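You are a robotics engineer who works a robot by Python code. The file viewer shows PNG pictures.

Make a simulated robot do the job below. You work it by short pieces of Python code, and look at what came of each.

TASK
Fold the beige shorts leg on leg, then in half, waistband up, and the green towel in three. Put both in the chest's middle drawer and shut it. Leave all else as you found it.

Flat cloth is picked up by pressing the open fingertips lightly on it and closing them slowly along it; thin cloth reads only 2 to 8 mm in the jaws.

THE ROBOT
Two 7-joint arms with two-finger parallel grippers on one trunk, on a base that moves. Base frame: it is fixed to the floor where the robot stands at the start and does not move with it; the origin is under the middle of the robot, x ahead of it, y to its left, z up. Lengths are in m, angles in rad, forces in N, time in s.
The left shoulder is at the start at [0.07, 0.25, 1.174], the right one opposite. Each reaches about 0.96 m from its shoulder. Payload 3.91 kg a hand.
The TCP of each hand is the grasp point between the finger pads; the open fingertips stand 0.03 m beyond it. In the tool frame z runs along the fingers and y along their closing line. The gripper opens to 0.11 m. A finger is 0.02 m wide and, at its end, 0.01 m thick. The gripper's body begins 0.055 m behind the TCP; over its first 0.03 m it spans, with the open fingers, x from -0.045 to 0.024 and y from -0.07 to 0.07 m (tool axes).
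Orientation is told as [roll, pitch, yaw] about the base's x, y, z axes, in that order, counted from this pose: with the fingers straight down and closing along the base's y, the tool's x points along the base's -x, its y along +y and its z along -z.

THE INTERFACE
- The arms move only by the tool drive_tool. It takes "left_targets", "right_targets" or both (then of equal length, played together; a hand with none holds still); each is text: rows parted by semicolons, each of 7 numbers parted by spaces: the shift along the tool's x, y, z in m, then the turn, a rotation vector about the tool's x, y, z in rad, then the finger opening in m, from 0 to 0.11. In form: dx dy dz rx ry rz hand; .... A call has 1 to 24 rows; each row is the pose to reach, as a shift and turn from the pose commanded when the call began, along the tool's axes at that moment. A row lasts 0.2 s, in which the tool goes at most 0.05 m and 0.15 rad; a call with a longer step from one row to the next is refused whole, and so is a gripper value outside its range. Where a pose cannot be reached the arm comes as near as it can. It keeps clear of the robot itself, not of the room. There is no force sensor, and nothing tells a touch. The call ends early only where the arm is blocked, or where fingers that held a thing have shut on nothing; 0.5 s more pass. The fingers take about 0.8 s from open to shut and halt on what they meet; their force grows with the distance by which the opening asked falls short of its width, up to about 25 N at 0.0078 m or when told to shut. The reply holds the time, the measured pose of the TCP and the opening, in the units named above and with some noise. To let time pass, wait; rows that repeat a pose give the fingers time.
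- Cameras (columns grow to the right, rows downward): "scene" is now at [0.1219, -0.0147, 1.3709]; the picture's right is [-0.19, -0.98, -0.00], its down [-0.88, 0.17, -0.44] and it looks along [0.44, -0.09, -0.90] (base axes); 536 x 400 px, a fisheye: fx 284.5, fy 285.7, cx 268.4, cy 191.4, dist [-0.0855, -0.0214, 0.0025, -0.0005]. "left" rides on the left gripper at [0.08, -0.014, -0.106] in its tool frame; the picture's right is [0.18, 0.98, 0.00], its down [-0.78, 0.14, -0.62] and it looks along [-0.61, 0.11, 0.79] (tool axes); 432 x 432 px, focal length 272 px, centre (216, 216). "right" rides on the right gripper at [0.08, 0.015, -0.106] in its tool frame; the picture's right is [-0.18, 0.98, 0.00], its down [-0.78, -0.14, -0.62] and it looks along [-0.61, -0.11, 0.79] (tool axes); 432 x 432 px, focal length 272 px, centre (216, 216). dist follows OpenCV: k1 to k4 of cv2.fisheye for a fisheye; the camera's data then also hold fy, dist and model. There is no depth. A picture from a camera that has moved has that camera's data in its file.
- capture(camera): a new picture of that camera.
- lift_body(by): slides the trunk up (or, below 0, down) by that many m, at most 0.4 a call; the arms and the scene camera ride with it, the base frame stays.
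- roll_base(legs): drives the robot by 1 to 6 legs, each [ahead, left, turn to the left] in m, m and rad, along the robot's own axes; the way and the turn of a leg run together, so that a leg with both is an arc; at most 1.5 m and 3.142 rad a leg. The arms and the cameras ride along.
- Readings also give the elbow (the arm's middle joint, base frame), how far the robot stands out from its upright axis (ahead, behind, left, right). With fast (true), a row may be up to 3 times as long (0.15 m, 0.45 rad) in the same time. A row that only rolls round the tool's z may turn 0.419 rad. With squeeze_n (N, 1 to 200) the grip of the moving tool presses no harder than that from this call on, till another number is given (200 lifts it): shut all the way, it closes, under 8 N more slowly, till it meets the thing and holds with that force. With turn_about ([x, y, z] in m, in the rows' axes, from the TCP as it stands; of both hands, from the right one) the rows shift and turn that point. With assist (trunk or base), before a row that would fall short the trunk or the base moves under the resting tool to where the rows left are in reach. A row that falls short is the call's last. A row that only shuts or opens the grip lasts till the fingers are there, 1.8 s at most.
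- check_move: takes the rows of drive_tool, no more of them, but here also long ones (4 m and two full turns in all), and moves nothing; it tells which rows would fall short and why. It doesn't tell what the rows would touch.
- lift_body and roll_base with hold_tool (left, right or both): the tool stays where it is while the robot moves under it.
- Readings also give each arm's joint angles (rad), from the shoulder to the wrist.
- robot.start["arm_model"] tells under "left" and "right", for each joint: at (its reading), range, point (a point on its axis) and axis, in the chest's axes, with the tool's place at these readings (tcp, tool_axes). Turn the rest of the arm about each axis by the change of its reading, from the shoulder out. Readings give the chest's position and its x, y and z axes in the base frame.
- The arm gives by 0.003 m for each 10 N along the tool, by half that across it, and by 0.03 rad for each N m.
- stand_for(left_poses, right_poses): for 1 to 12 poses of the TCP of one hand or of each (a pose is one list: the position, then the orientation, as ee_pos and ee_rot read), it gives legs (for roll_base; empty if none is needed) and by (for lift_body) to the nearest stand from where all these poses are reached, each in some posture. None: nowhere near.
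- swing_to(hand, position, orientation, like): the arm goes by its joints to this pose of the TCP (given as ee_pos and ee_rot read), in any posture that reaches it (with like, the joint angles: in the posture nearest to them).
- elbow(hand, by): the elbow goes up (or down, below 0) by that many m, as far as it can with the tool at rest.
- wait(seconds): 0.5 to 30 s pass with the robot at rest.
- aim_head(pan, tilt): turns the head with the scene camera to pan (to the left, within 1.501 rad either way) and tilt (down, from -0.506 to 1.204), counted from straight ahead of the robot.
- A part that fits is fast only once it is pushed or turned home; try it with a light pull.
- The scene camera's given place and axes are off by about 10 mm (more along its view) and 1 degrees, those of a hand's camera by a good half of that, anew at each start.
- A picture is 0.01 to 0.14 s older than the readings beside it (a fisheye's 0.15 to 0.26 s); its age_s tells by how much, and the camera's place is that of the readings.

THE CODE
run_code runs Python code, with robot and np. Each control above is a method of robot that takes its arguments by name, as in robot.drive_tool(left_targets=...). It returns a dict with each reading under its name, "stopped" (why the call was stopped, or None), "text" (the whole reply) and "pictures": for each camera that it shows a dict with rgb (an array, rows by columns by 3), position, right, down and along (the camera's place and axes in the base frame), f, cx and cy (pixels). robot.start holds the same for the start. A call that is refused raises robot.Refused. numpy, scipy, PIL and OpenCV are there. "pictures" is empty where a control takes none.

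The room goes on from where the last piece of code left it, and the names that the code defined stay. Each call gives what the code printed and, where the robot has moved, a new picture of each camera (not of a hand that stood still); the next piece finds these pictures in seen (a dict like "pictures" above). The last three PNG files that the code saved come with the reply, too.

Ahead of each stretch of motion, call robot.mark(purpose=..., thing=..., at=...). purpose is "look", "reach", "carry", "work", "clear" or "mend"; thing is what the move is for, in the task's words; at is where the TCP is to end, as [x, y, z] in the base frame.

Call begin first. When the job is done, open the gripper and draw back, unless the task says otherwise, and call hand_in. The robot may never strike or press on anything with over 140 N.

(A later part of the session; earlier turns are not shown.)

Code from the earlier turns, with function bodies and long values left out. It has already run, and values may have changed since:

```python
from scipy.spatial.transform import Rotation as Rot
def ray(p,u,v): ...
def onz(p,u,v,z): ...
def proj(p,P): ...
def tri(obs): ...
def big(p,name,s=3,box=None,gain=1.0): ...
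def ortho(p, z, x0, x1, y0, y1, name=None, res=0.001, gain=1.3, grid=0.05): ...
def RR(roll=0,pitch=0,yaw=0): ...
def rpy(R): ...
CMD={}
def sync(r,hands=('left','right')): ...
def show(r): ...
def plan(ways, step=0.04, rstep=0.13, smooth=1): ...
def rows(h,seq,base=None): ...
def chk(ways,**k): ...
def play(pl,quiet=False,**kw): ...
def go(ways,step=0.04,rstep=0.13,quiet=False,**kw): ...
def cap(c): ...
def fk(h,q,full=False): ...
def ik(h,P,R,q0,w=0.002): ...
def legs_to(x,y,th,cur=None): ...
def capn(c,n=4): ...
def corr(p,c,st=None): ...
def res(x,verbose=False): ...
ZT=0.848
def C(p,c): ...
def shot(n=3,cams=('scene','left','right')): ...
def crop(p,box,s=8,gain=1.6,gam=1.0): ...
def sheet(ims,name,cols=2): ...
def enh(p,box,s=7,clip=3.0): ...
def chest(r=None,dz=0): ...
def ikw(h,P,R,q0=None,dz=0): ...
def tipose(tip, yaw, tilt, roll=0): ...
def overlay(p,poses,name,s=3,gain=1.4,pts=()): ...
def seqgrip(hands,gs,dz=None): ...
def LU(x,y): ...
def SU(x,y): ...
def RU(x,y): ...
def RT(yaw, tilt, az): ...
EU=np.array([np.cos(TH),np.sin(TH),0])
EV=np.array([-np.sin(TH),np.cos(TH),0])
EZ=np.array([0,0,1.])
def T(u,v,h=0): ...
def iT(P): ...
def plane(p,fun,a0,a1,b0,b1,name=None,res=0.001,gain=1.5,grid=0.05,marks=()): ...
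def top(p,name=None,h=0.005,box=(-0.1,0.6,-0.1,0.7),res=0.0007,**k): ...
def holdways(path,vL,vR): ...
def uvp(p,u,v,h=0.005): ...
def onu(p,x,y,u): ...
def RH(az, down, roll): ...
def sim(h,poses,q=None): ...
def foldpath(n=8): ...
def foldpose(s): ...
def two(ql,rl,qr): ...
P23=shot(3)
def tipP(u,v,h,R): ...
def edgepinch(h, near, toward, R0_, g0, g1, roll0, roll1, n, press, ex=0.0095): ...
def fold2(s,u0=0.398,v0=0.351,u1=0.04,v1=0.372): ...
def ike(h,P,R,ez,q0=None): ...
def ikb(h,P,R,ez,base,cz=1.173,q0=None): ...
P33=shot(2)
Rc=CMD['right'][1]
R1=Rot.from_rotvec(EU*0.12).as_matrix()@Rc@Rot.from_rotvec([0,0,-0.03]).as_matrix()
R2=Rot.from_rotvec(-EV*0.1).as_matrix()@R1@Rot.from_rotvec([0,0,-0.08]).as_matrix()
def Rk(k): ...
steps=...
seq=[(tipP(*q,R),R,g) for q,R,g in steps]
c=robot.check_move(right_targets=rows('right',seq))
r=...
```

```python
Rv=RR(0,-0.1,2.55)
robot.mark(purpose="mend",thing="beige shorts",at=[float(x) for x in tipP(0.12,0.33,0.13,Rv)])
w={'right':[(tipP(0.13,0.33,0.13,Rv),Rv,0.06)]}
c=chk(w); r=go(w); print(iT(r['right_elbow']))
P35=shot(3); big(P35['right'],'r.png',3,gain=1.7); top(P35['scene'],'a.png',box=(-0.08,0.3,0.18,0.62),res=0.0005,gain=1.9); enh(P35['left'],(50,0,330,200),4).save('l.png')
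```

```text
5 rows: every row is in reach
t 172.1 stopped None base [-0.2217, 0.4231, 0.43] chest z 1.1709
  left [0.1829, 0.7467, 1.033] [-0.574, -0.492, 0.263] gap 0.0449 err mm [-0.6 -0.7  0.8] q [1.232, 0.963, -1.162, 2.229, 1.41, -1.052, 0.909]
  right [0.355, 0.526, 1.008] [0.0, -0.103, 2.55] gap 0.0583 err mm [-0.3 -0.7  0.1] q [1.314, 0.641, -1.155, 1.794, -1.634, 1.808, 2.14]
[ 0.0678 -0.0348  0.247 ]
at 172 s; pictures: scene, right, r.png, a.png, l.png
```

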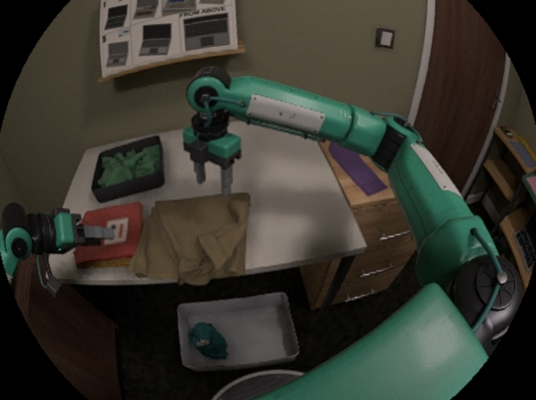

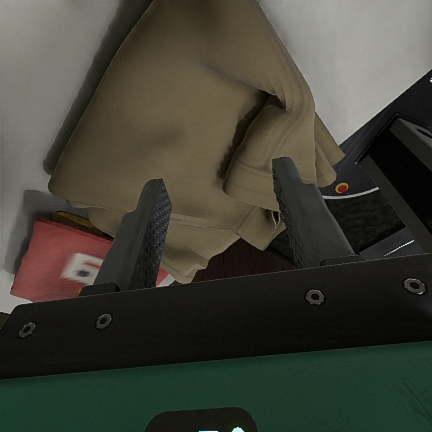

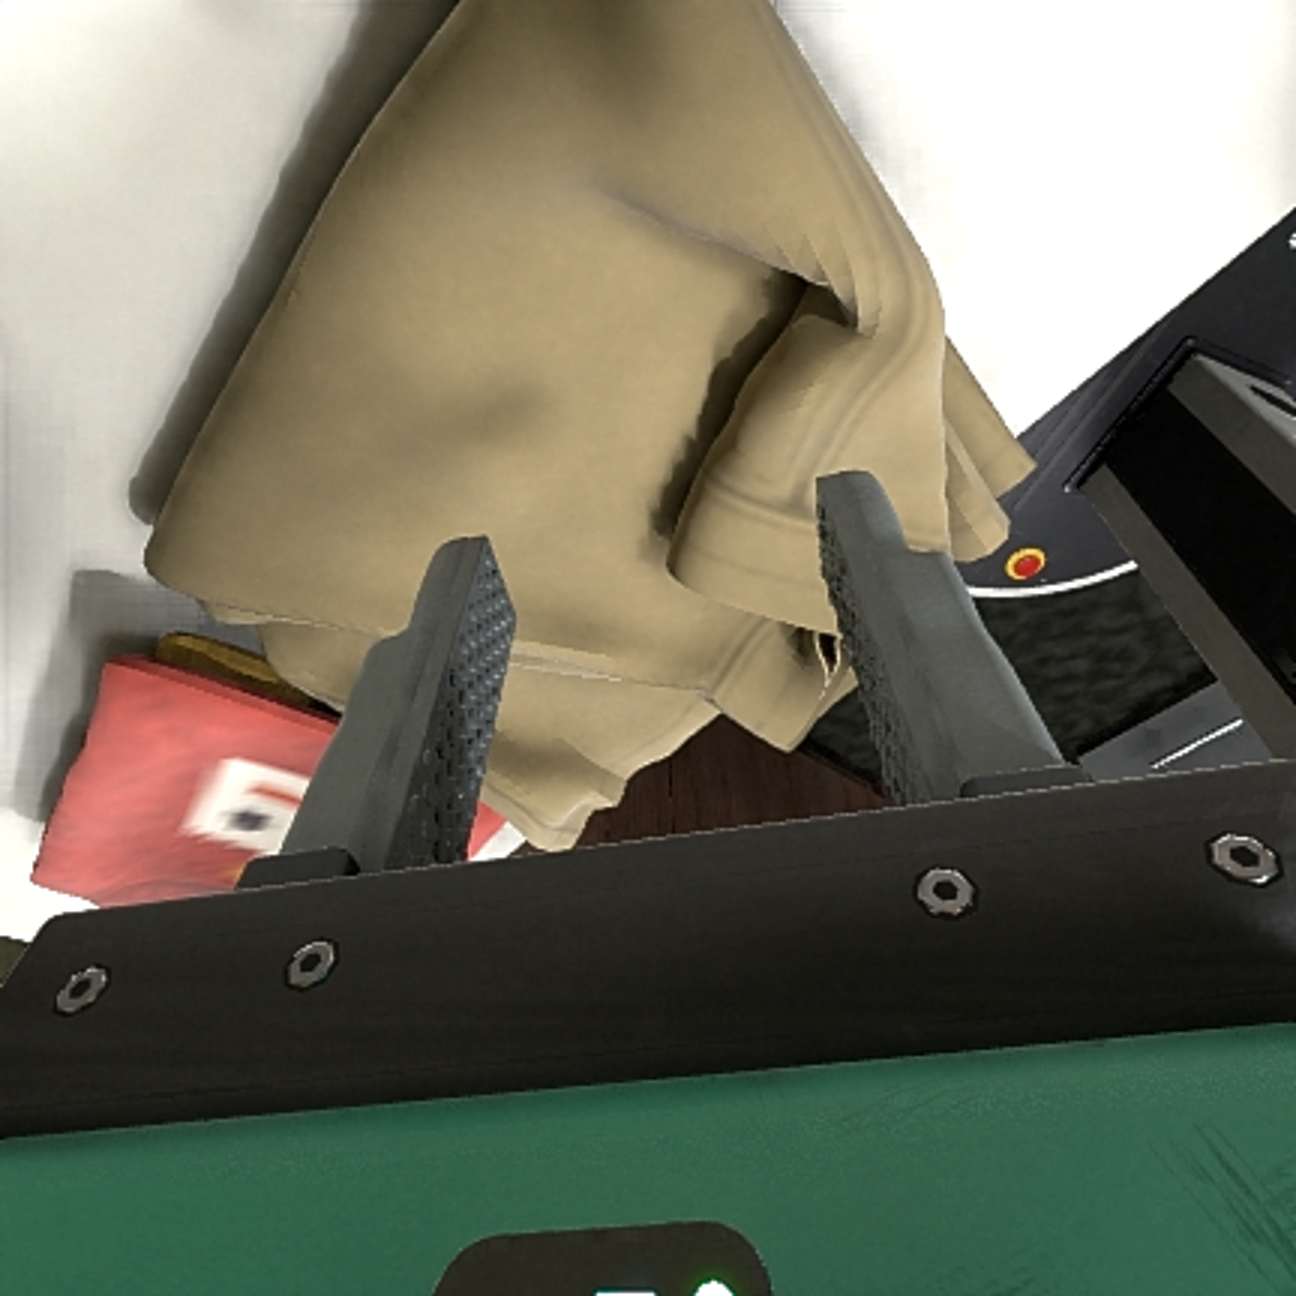

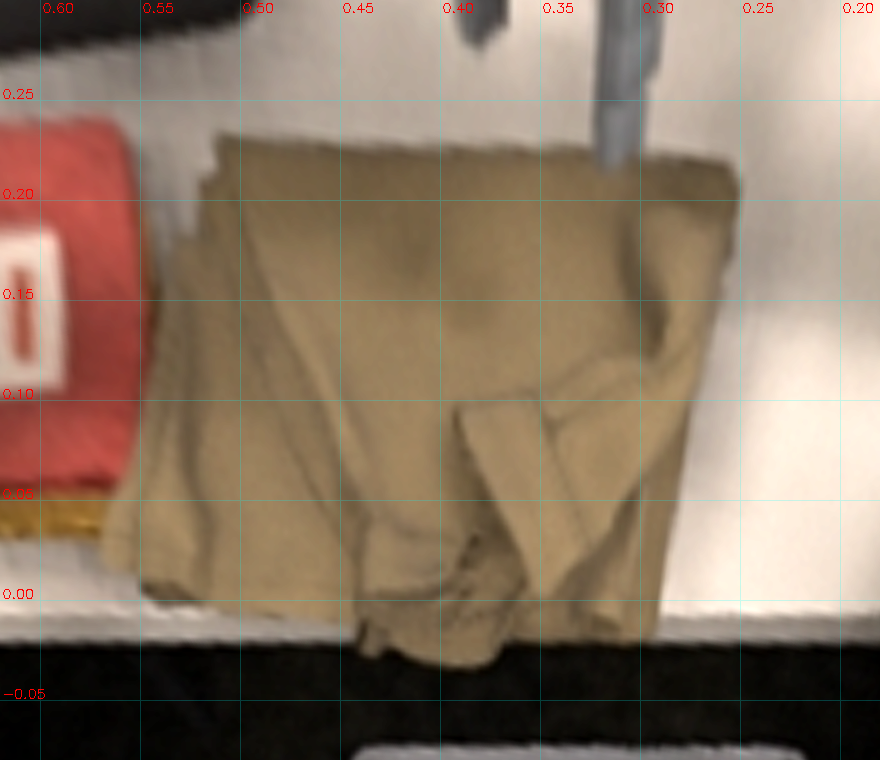

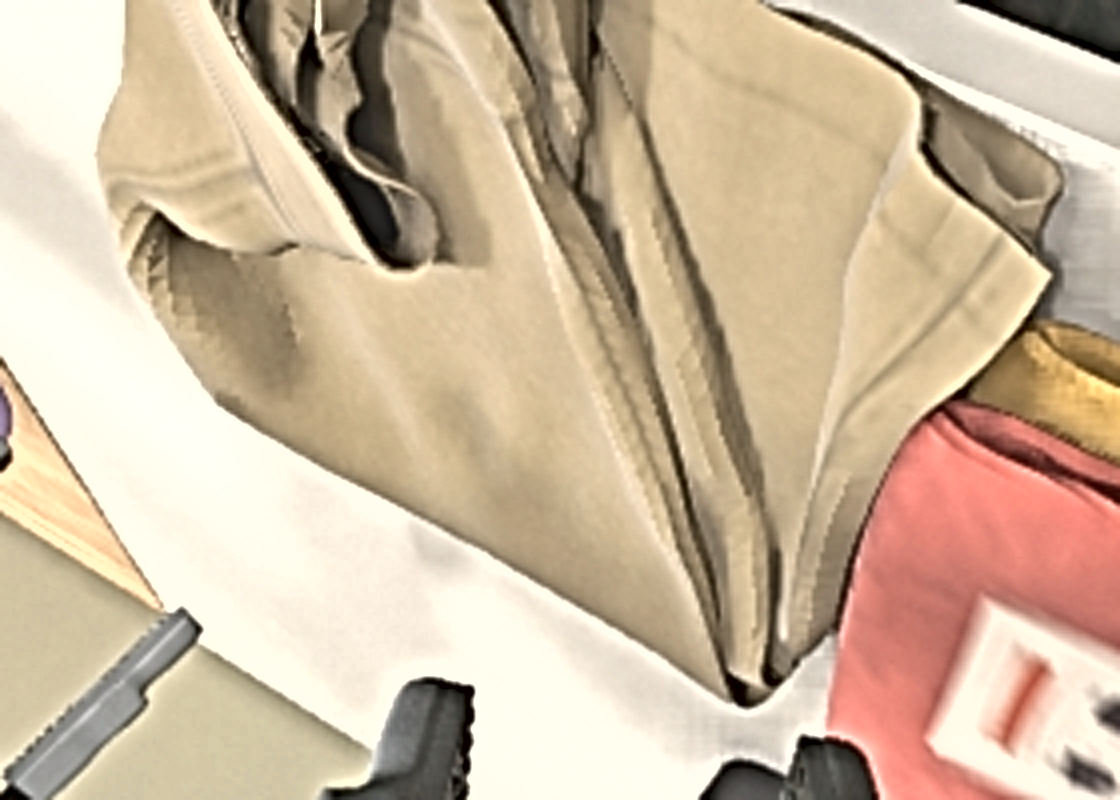

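```python
R35,L35,S35=P35['right'],P35['left'],P35['scene']
X,e=tri([(R35,672/3,570/3),(L35,150,67),uvp(S35,0.097,0.392)]); print('corner',iT(X),e)
X,e=tri([(R35,705/3,478/3),(L35,50+295/4,247/4),uvp(S35,0.102,0.352)]); print('band seam',iT(X),e)
X,e=tri([(R35,147/3,565/3),(L35,50+745/4,707/4),uvp(S35,0.232,0.511)]); print('fold left',iT(X),e)
X,e=tri([(R35,790/3,750/3),uvp(S35,0.0,0.439)]); print('band left',iT(X),e)
print('flap shadow',iT(onz(R35,655/3,530/3,ZT+0.018)))
Rv=RR(0,-0.12,2.55)
pts=[(0.105,0.385,0.075),(0.092,0.392,0.024),(0.07,0.36,0.024),(0.045,0.325,0.03),(0.02,0.285,0.03),(-0.005,0.25,0.028),(-0.012,0.235,0.05),(0.03,0.25,0.13)]
w={'right':[(tipP(*q,Rv),Rv,g) for q,g in zip(pts,[0.02,0.012,0.012,0.012,0.012,0.012,0.012,0.03])]}
st=[0.035,0.02,0.014,0.014,0.016,0.018,0.02,0.04]
chk(w,step=st)
for P,R,g in w['right']: print(ike('right',P,R,1.04))
```

```text
corner [0.0744 0.3864 0.0346] [array([-0.3, -0.1]), array([-0.3,  0. ]), array([-0. ,  0.1])]
band seam [0.0847 0.3495 0.034 ] [array([ 5.6, -0.1]), array([3.5, 0.3]), array([-0.5, -1.6])]
fold left [0.2152 0.5053 0.0208] [array([-0.9, -0.3]), array([-0.6, -0.3]), array([-0.3,  0.3])]
band left [-0.0211  0.4274  0.0406] [array([-1.1,  0.9]), array([0.8, 0.3])]
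flap shadow [0.0812 0.386  0.018 ]
20 rows: every row is in reach
(array([ 1.17,  0.5 , -1.12,  1.75, -1.78,  1.8 ,  2.18]), np.float64(0.0))
(array([ 1.18,  0.52, -1.27,  1.76, -1.79,  1.65,  2.2 ]), np.float64(0.0))
(array([ 1.16,  0.6 , -1.27,  1.88, -1.78,  1.65,  2.24]), np.float64(0.0))
(array([ 1.13,  0.69, -1.24,  2.01, -1.77,  1.66,  2.28]), np.float64(0.0))
(array([ 1.08,  0.79, -1.22,  2.14, -1.77,  1.66,  2.3 ]), np.float64(0.0))
(array([ 1.03,  0.89, -1.19,  2.25, -1.78,  1.65,  2.31]), np.float64(0.0))
(array([ 1.  ,  0.92, -1.09,  2.3 , -1.73,  1.71,  2.32]), np.float64(0.0))
(array([ 1.06,  0.8 , -0.88,  2.18, -1.6 ,  1.94,  2.29]), np.float64(0.0))
at 172 s; pictures: scene
```

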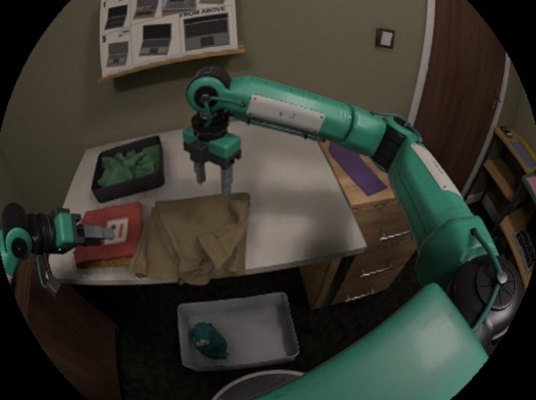

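```python
pts=[(0.102,0.408,0.07),(0.094,0.404,0.022),(0.07,0.365,0.023),(0.045,0.325,0.029),(0.022,0.288,0.03),(0.0,0.255,0.028),(-0.004,0.242,0.05),(0.06,0.24,0.13)]
w={'right':[(tipP(*q,Rv),Rv,g) for q,g in zip(pts,[0.014,0.014,0.014,0.014,0.014,0.014,0.014,0.04])]}
robot.mark(purpose="mend",thing="beige shorts",at=[float(x) for x in w['right'][5][0]])
r=go(w,step=st); print(iT(r['right_elbow']))
P36=shot(3); big(P36['right'],'r.png',2,gain=1.7); top(P36['scene'],'a.png',box=(-0.08,0.3,0.18,0.62),res=0.0005,gain=1.9); enh(P36['left'],(50,0,330,200),4).save('l.png')
```

```text
t 177.3 stopped None base [-0.2217, 0.4231, 0.43] chest z 1.1724
  left [0.183, 0.7462, 1.0334] [-0.574, -0.492, 0.263] gap 0.0449 err mm [-0.5 -1.2  1.2] q [1.229, 0.963, -1.162, 2.229, 1.408, -1.049, 0.908]
  right [0.2959, 0.4293, 1.0068] [-0.005, -0.126, 2.55] gap 0.04 err mm [-0.2  0.1 -1. ] q [1.297, 0.918, -1.169, 2.115, -1.524, 1.731, 2.206]
[ 0.0251 -0.1367  0.2621]
at 177 s; pictures: scene, right, r.png, a.png, l.png
```

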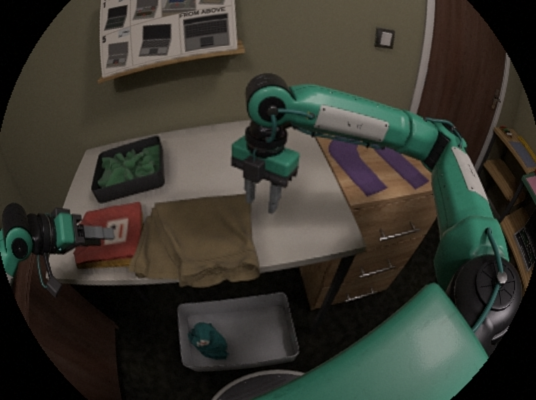

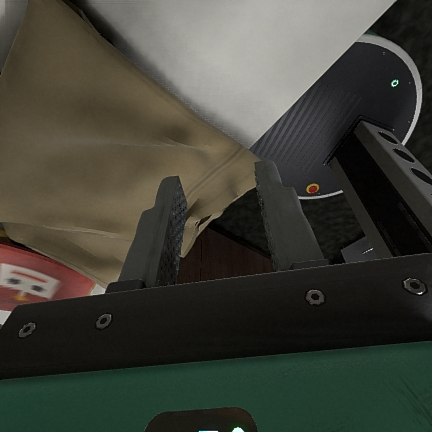

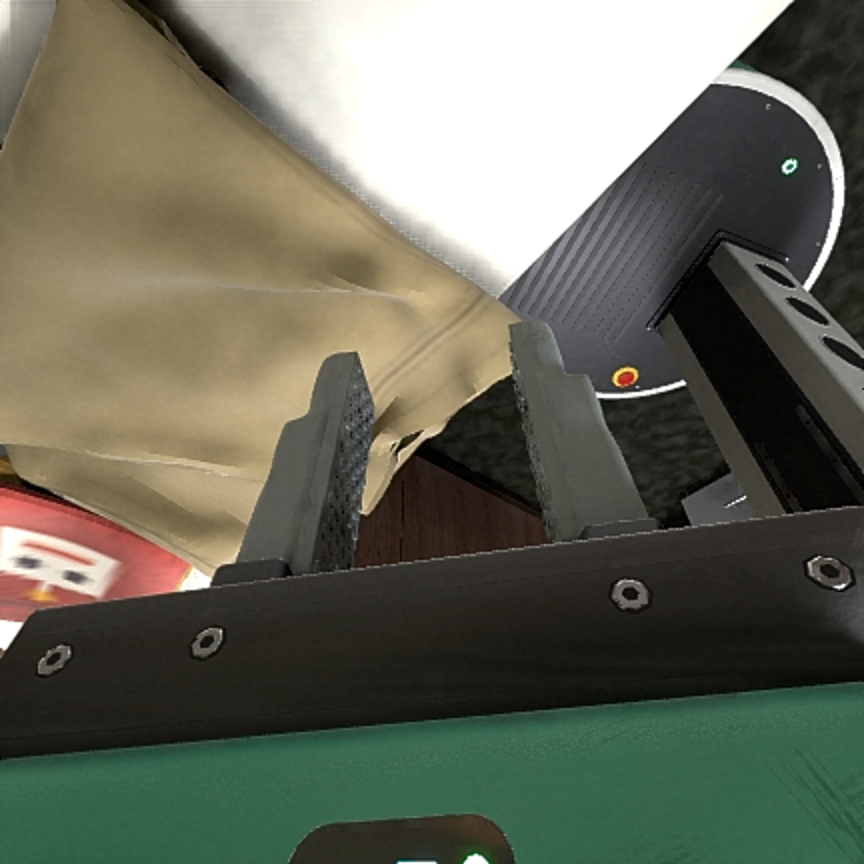

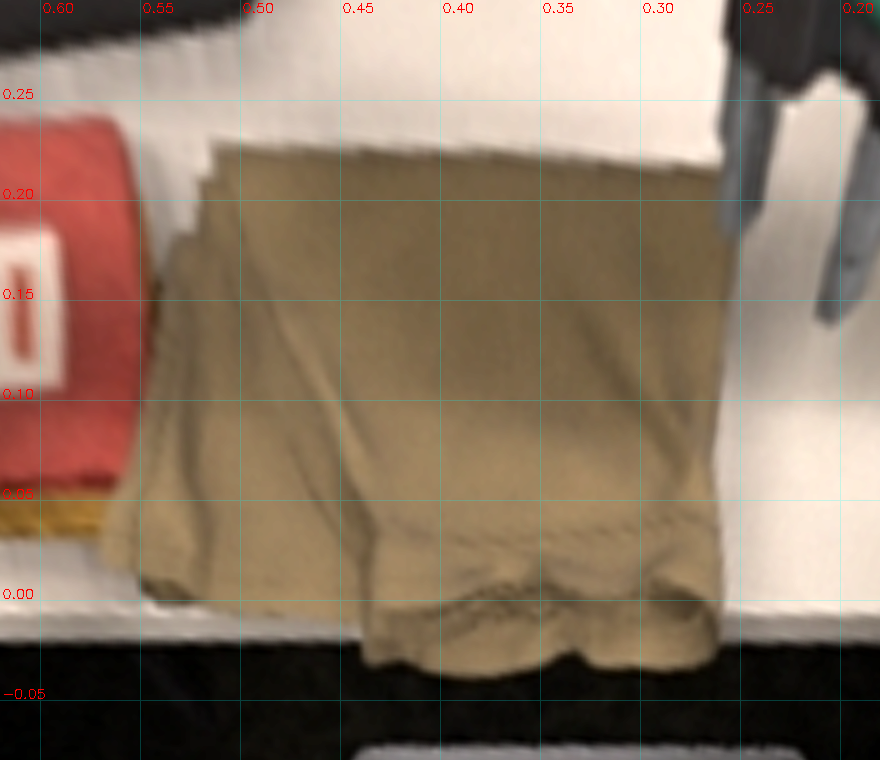

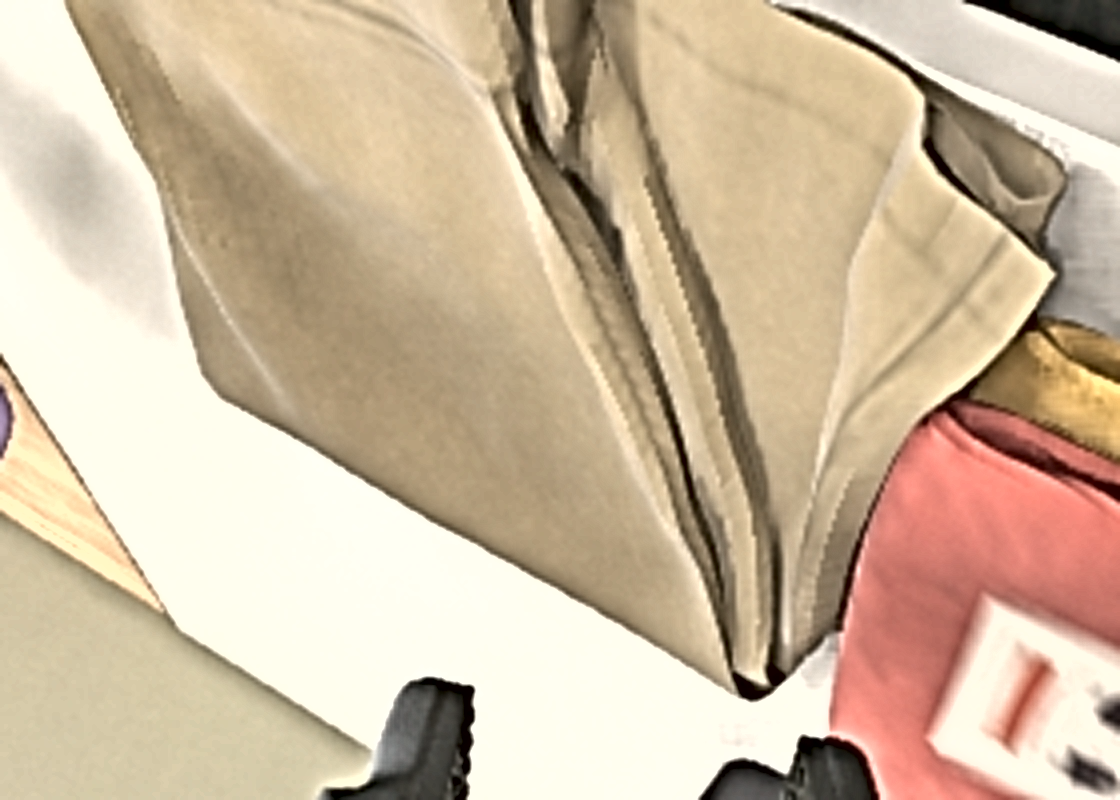

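```python
Rb=RR(0,0.3,-1.46); tw=EU.copy(); print(Rb[:,1],Rb[:,2])
seq=edgepinch('right',T(0.166,0.375,0.009),tw,Rb,0.062,0.018,0.125,0.2,7,0.003,ex=-0.0095)
Pa,Ra,_=seq[0]
w={'right':[(tipP(0.14,0.31,0.13,RT(3.7,0.2,1.2)),RT(3.7,0.2,1.2),0.055),(Pa+0.07*EZ,Ra,0.062)]}
robot.mark(purpose="reach",thing="beige shorts",at=[float(x) for x in Pa])
def dragpose(u,v,h,hd):
    R=Rot.from_rotvec([0,0,hd]).as_matrix()@Rot.from_rotvec(EV*0.2*(1-min(1,abs(hd)/0.5))+EV*0.1*min(1,abs(hd)/0.5)).as_matrix()@Rb
    return T(u,v,h)-R@[-0.0095,0,0.03],R
DR=[dragpose(0.185,0.37,0.025,-0.03),dragpose(0.24,0.29,0.032,-0.4),dragpose(0.32,0.215,0.035,-0.8),dragpose(0.39,0.14,0.035,-1.25),dragpose(0.412,0.055,0.02,-1.57)]
chk({'right':w['right']+[s[:2] for s in seq]+DR})
sim('right',[x[:2] for x in w['right']+[seq[-1]]+DR])
c=chk(w,rstep=0.14)
if 'short' not in c['text']:
    r=go(w,rstep=0.14); print(iT(r['right_elbow'])); P37=shot(2); overlay(P37['right'],[(Pa+0.003*EZ,Ra,0.062)],'r.png',s=2,gain=1.7)
```

```text
[ 0.9939  0.1106 -0.    ] [-0.0327  0.2937 -0.9553]
33 rows: every row is in reach
right [ 1.36  0.78 -1.25  1.93 -1.72  1.59  0.99] 0.0 elbow [ 0.05 -0.09  0.27] wrist [0.12 0.27 0.35]
right [ 1.28  0.59 -1.23  1.52 -1.6   1.49 -0.35] 0.0 elbow [ 0.07 -0.01  0.23] wrist [0.22 0.32 0.28]
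right [ 1.18  0.58 -1.26  1.5  -1.61  1.42 -0.37] 0.0 elbow [ 0.06 -0.02  0.2 ] wrist [0.22 0.32 0.21]
right [ 1.2   0.6  -1.25  1.5  -1.59  1.44 -0.35] 0.0 elbow [ 0.06 -0.02  0.21] wrist [0.22 0.31 0.23]
right [ 1.19  0.76 -1.21  1.55 -1.69  1.36 -0.11] 0.0 elbow [ 0.04 -0.08  0.22] wrist [0.24 0.23 0.24]
right [ 1.21  0.82 -1.19  1.4  -1.76  1.32  0.09] 0.0 elbow [ 0.04 -0.1   0.23] wrist [0.29 0.16 0.25]
right [ 1.23  0.83 -1.18  1.2  -1.84  1.29  0.34] 0.0 elbow [ 0.04 -0.11  0.24] wrist [0.34 0.1  0.25]
right [ 1.21  0.9  -1.17  1.12 -1.88  1.26  0.53] 0.0 elbow [ 0.02 -0.13  0.24] wrist [0.36 0.03 0.23]
17 rows: every row is in reach
t 181.3 stopped None base [-0.2217, 0.4231, 0.43] chest z 1.1703
  left [0.1827, 0.7463, 1.0335] [-0.574, -0.492, 0.263] gap 0.0449 err mm [-0.8 -1.1  1.3] q [1.234, 0.963, -1.161, 2.231, 1.412, -1.052, 0.911]
  right [0.4174, 0.582, 0.9508] [-0.131, 0.304, -1.503] gap 0.0609 err mm [-0.7  0.9 -0.6] q [1.285, 0.595, -1.237, 1.534, -1.597, 1.478, -0.337]
[ 0.0698 -0.0179  0.2321]
at 181 s; pictures: scene, right, r.png
```

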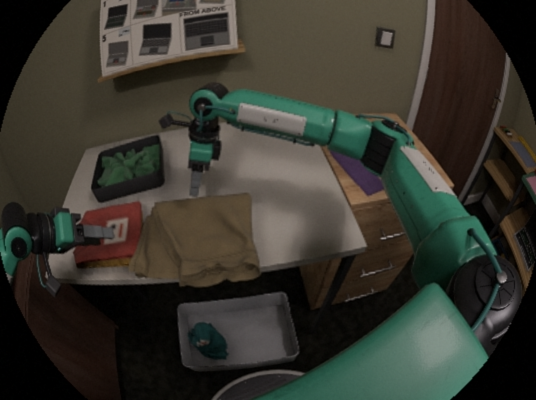

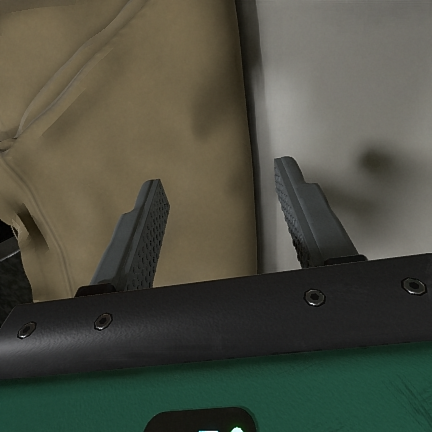

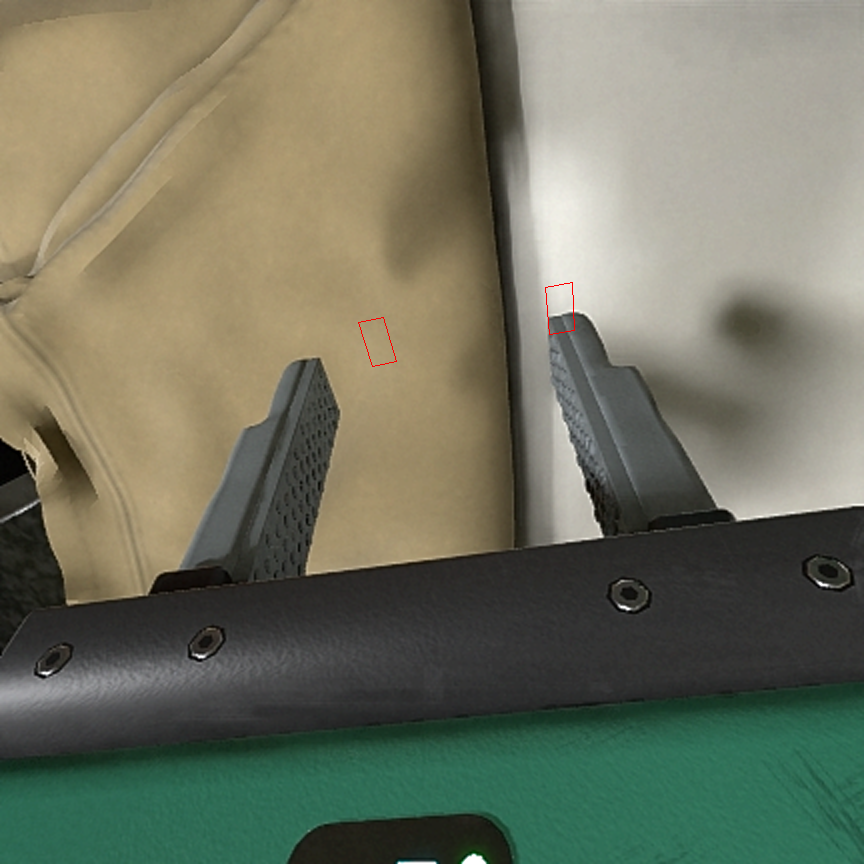

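```python
r=go({'right':[(Pa+0.025*EZ,Ra,0.062),(Pa,Ra,0.062)]},step=[0.025,0.009])
P38=shot(1,('right',))
r=play({'right':seq[1:]+[(seq[-1][0],seq[-1][1],g) for g in(0.008,0,0)]})
P39=shot(1); sheet([crop(P38['right'],(60,40,372,300),3,1.7),crop(P39['right'],(60,40,372,300),3,1.7)],'a.png'); enh(P39['left'],(50,0,330,220),4).save('l.png')
```

```text
t 182.7 stopped None base [-0.2217, 0.4231, 0.43] chest z 1.1704
  left [0.1826, 0.7464, 1.0335] [-0.574, -0.492, 0.263] gap 0.0449 err mm [-0.9 -1.   1.3] q [1.234, 0.963, -1.161, 2.229, 1.412, -1.052, 0.911]
  right [0.4173, 0.5819, 0.8824] [-0.133, 0.304, -1.501] gap 0.0606 err mm [-0.8  0.8  1. ] q [1.196, 0.588, -1.274, 1.497, -1.656, 1.388, -0.386]
t 185.4 stopped None base [-0.2217, 0.4231, 0.43] chest z 1.1705
  left [0.1825, 0.7464, 1.0335] [-0.574, -0.492, 0.263] gap 0.0449 err mm [-1.  -1.   1.3] q [1.232, 0.963, -1.161, 2.229, 1.412, -1.052, 0.909]
  right [0.3989, 0.5799, 0.8848] [-0.211, 0.3, -1.525] gap 0.009 err mm [0.3 1.  1.7] q [1.185, 0.59, -1.262, 1.515, -1.599, 1.419, -0.361]
at 186 s; pictures: scene, right, a.png, l.png
```

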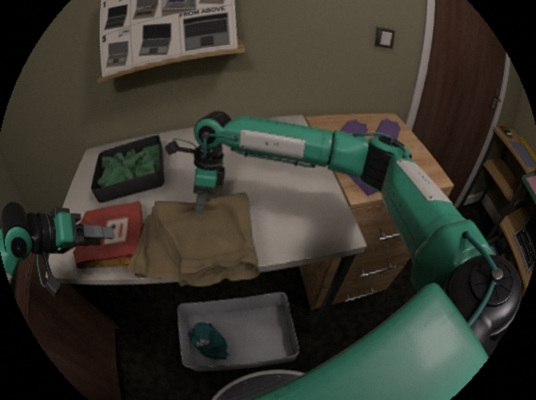

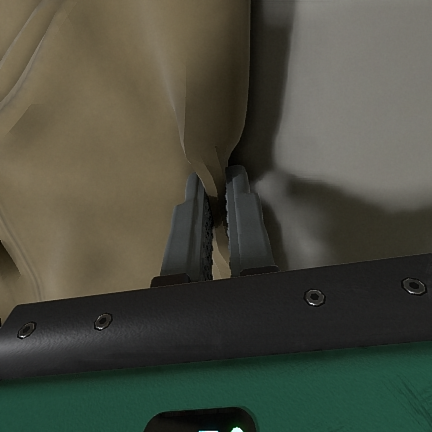

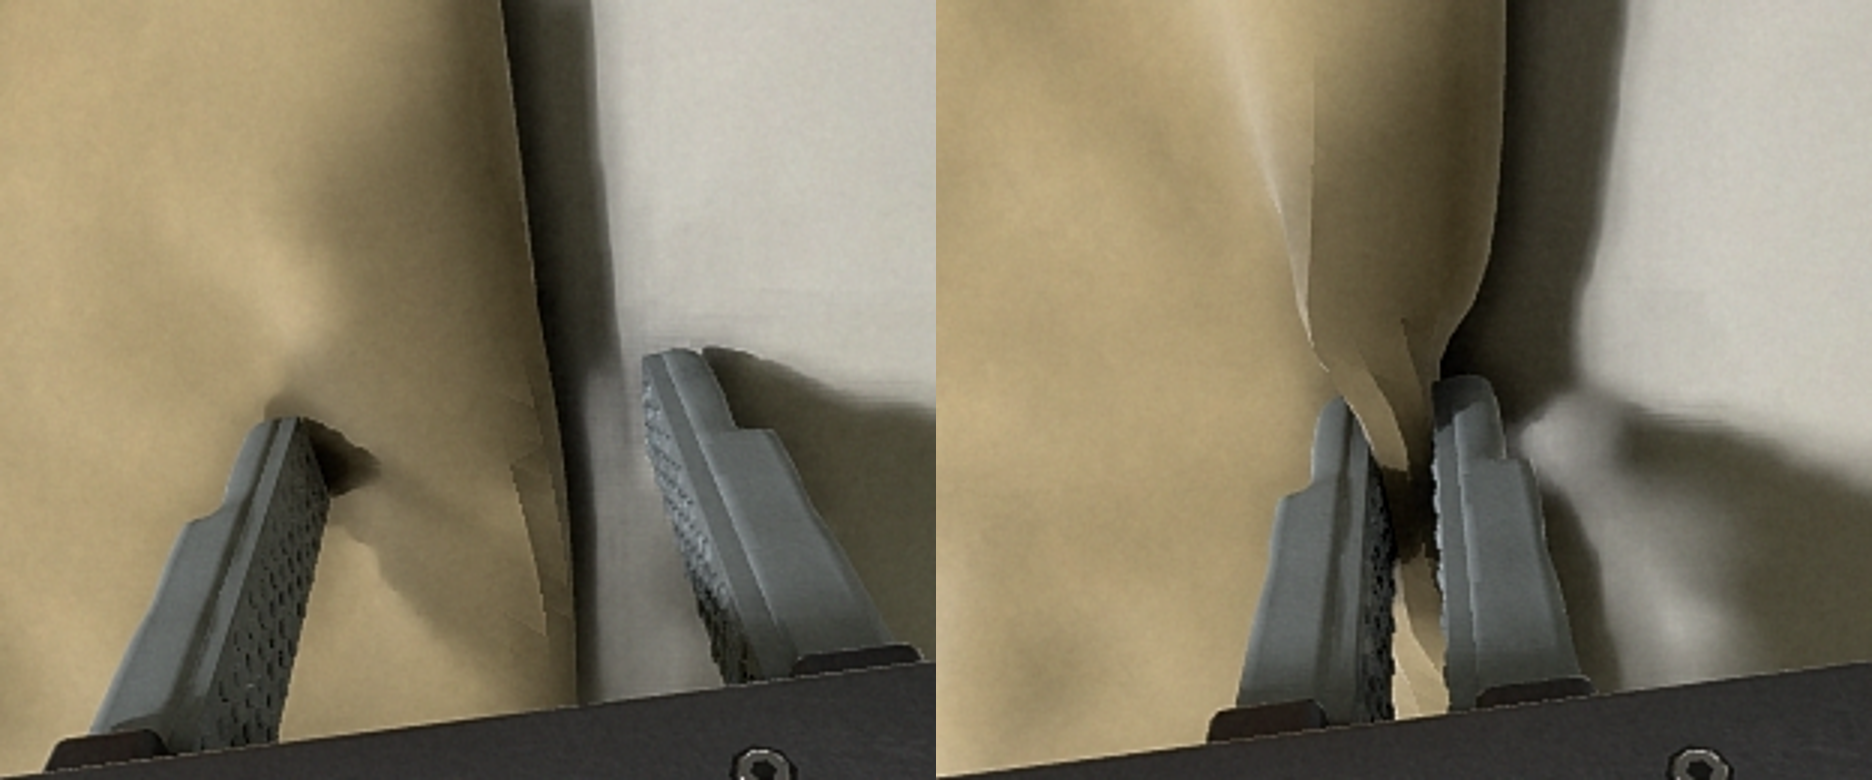

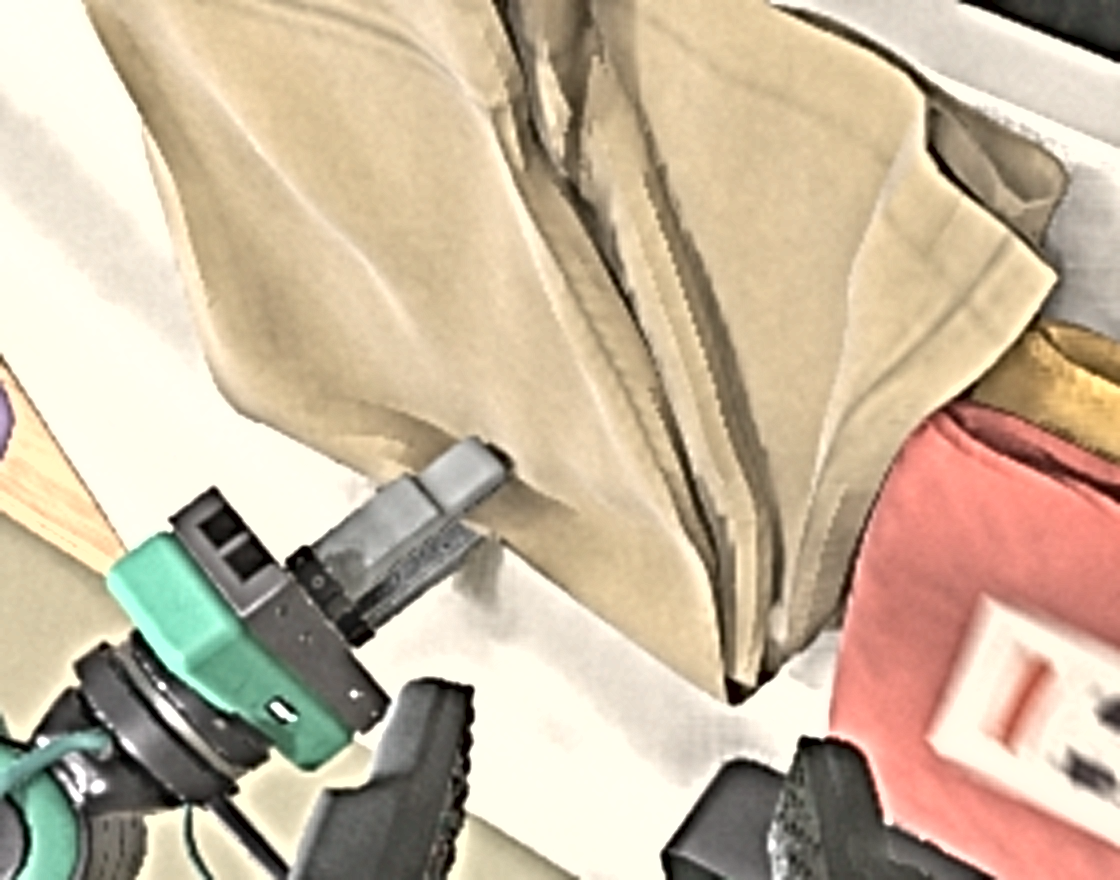

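```python
robot.mark(purpose="carry",thing="beige shorts",at=[float(x) for x in DR[-1][0]])
r=go({'right':DR[:3]},step=0.018,rstep=0.08)
P40=shot(2); top(P40['scene'],'a.png',box=(-0.08,0.62,-0.08,0.62),res=0.0008,gain=1.8); big(P40['right'],'r.png',2,gain=1.6)
```

```text
t 189.2 stopped None base [-0.2217, 0.4231, 0.43] chest z 1.1702
  left [0.1831, 0.7461, 1.0334] [-0.574, -0.492, 0.263] gap 0.0449 err mm [-0.4 -1.3  1.2] q [1.234, 0.963, -1.161, 2.229, 1.412, -1.052, 0.911]
  right [0.5563, 0.4339, 0.9137] [-0.103, 0.302, -2.288] gap 0.0078 err mm [-0.5  0.8 -0.6] q [1.21, 0.831, -1.192, 1.422, -1.758, 1.323, 0.098]
at 189 s; pictures: scene, right, a.png, r.png
```

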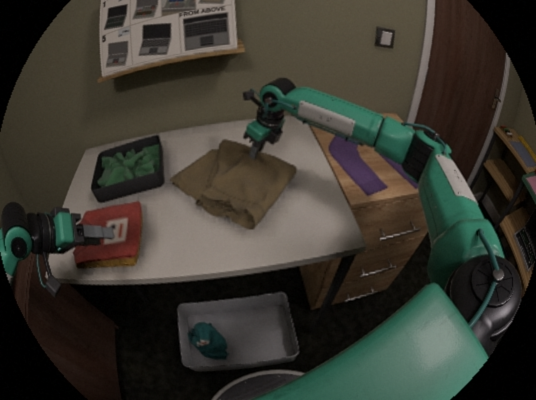

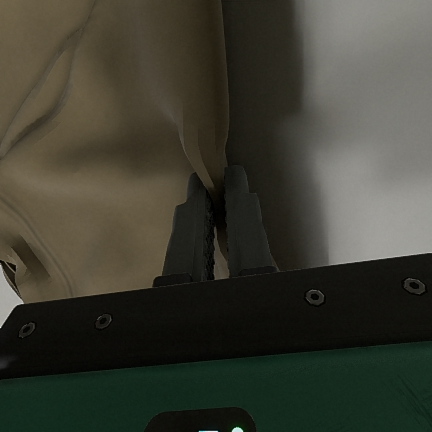

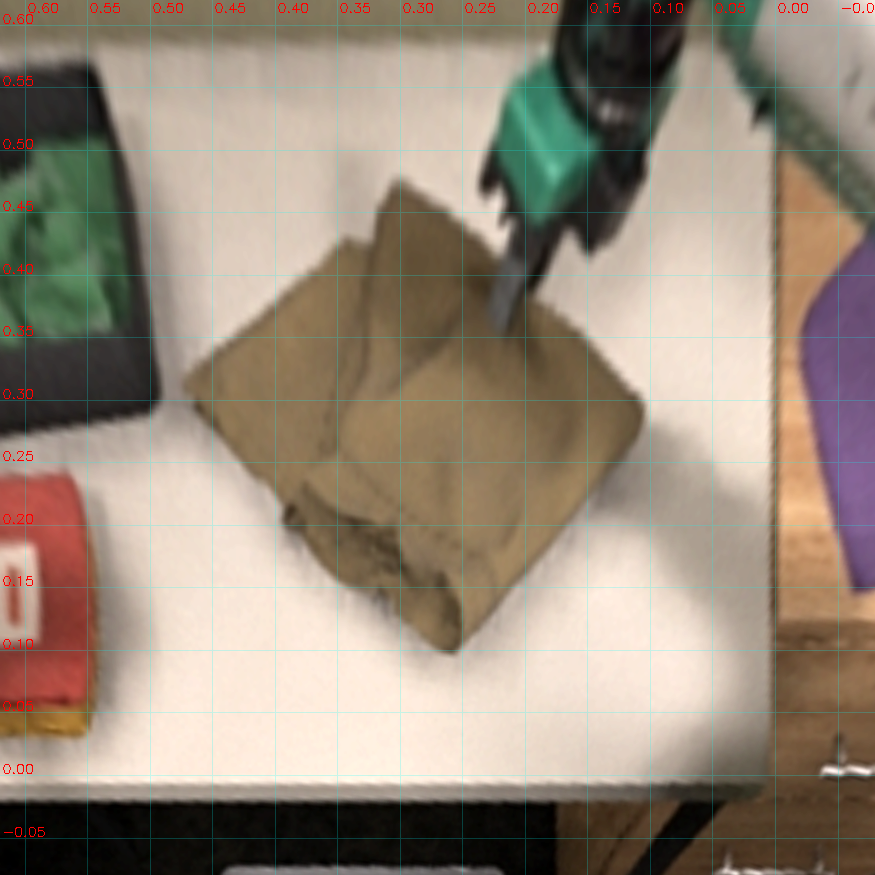

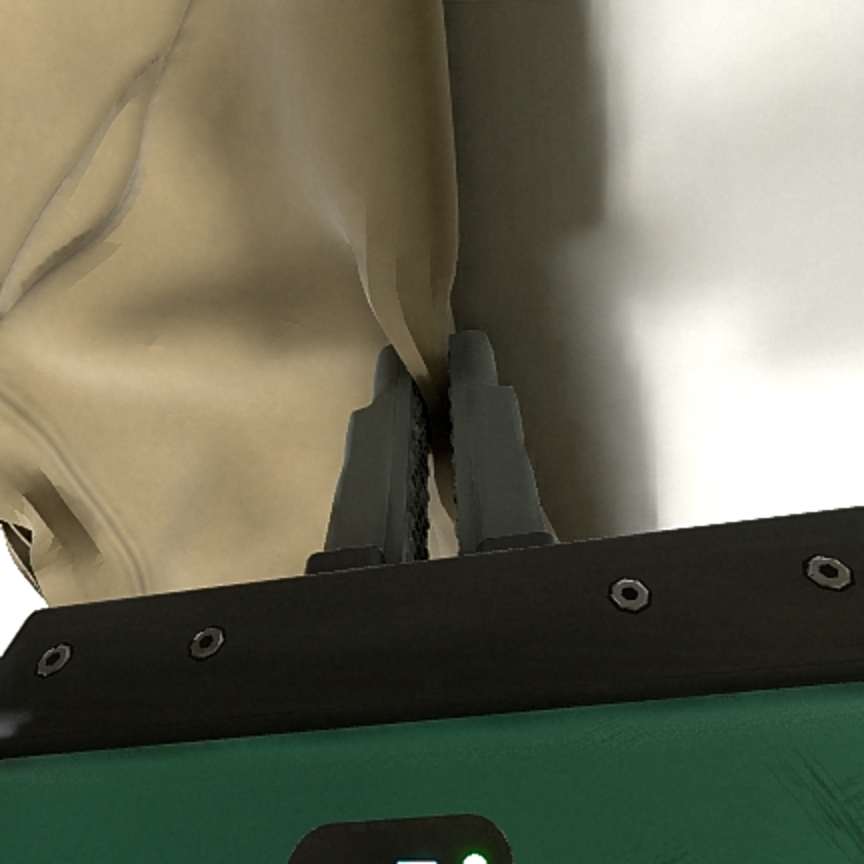

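```python
DR[3]=dragpose(0.395,0.145,0.032,-1.25); DR[4]=dragpose(0.418,0.065,0.02,-1.57)
pl=plan({'right':DR[3:]},step=0.018,rstep=0.08)
Pe,Re=DR[4]
for g,dv,dh in((0.02,-0.004,-0.002),(0.038,-0.012,0.0),(0.05,-0.022,0.01),(0.052,-0.028,0.03),(0.052,-0.028,0.06)):
    pl['right'].append((Pe+dv*EV+dh*EZ,Re,g))
pl['right']+=[(Pe-0.02*EV+0.095*EZ-0.02*EU,Re,0.055),(Pe+0.12*EZ-0.05*EU,Re,0.055)]
r=play(pl)
P41=shot(2); top(P41['scene'],'a.png',box=(-0.08,0.62,-0.08,0.85),res=0.0008,gain=1.8); big(P41['right'],'r.png',2,gain=1.6); crop(P23['right'],(0,90,150,300),6,2.0).save('t.png')
```

```text
t 193.3 stopped None base [-0.2217, 0.4231, 0.43] chest z 1.1715
  left [0.1831, 0.7461, 1.0334] [-0.574, -0.492, 0.263] gap 0.0449 err mm [-0.4 -1.3  1.2] q [1.23, 0.963, -1.162, 2.229, 1.41, -1.051, 0.909]
  right [0.6183, 0.2878, 1.0188] [-0.112, 0.298, -3.068] gap 0.0551 err mm [-0.7 -0.2 -0.5] q [1.342, 1.007, -1.136, 1.384, -1.841, 1.477, 0.672]
at 193 s; pictures: scene, right, a.png, r.png, t.png
```

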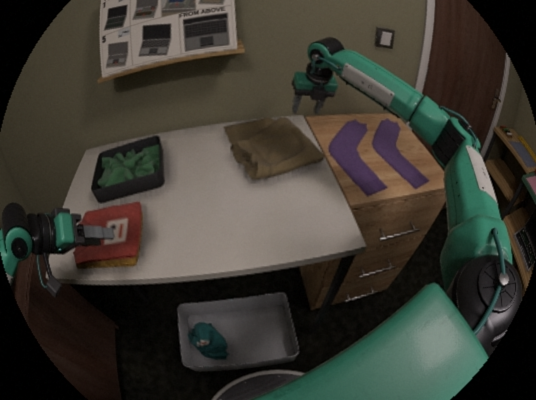

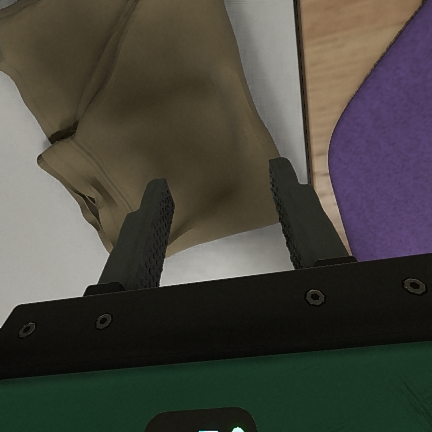

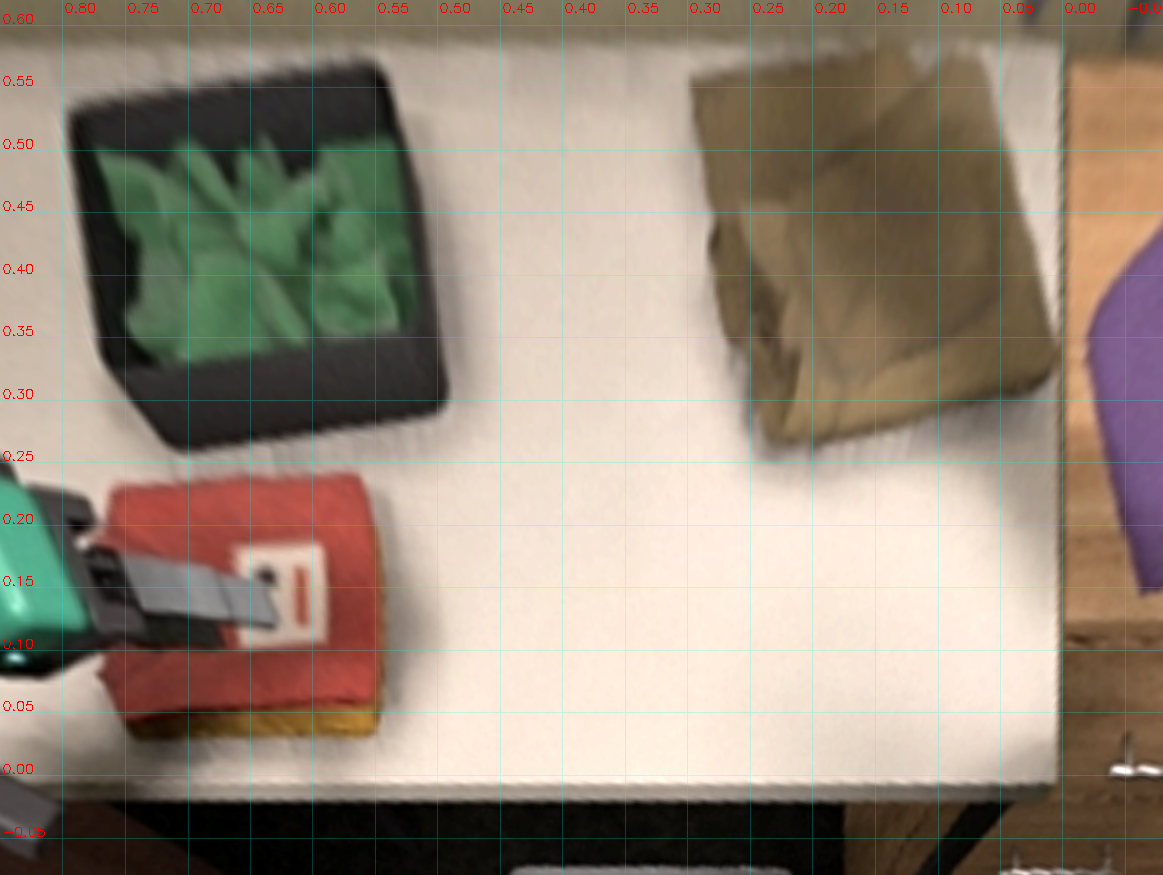

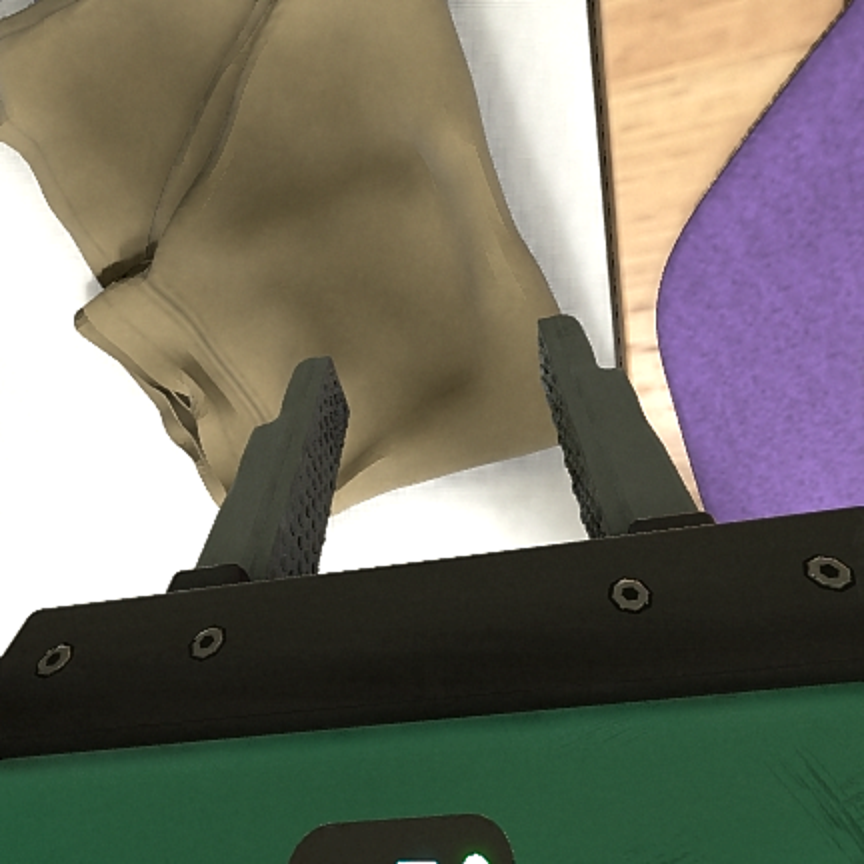

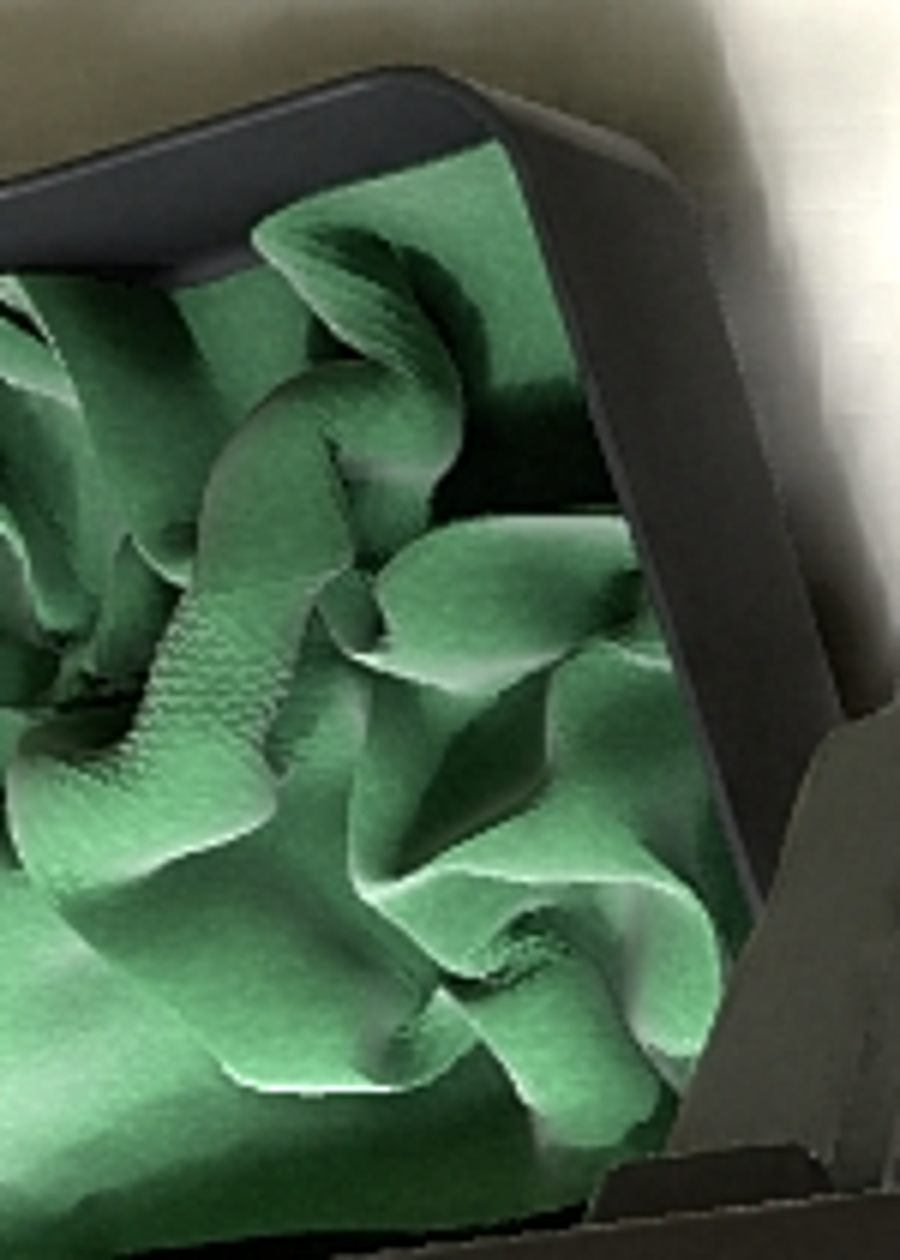

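```python
robot.mark(purpose="reach",thing="green towel",at=[float(x) for x in T(0.33,0.60,0.17)])
r=robot.roll_base(legs=[[0,0,-0.34]]); sync(r); show(r); print(iT([*r['robot x, y, heading'][:2],0]),iT(r['right_ee_pos']),iT(r['left_ee_pos']))
w={'left':[(T(0.2,0.54,0.19),RR(-0.15,-0.3,0.1),0.08),(T(0.325,0.60,0.185),RR(0,-0.1,0.1),0.09)]}
c=chk(w)
if 'short' not in c['text']:
    r=go(w); r=robot.aim_head(pan=0.1,tilt=0.7); P42=shot(5); crop(P42['left'],(60,40,380,290),4,1.5).save('l.png')
```

```text
t 194.8 stopped None base [-0.2256, 0.4236, 0.093] chest z 1.1716
  left [0.2677, 0.5925, 1.0331] [-0.574, -0.492, -0.075] gap 0.0449 err mm [0. 0. 0.] q [1.23, 0.963, -1.162, 2.229, 1.41, -1.051, 0.909]
  right [0.5256, 0.0153, 1.0185] [-0.112, 0.295, 2.878] gap 0.0551 err mm [0. 0. 0.] q [1.342, 1.007, -1.136, 1.382, -1.84, 1.478, 0.67]
[-0.4564  0.2894 -0.848 ] [ 0.2454 -0.1989  0.1705] [0.0525 0.4031 0.1851]
9 rows: every row is in reach
t 197.8 stopped None base [-0.2256, 0.4236, 0.093] chest z 1.1715
  left [0.5189, 0.818, 1.0324] [0.0, -0.103, 0.098] gap 0.0899 err mm [ 1.9 -0.2 -0.6] q [1.529, 0.586, -1.318, 1.031, 1.377, -1.651, 0.422]
  right [0.5258, 0.0146, 1.0183] [-0.112, 0.295, 2.878] gap 0.0551 err mm [ 0.2 -0.7 -0.2] q [1.342, 1.009, -1.136, 1.386, -1.84, 1.478, 0.672]
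at 199 s; pictures: scene, right, left, l.png
```

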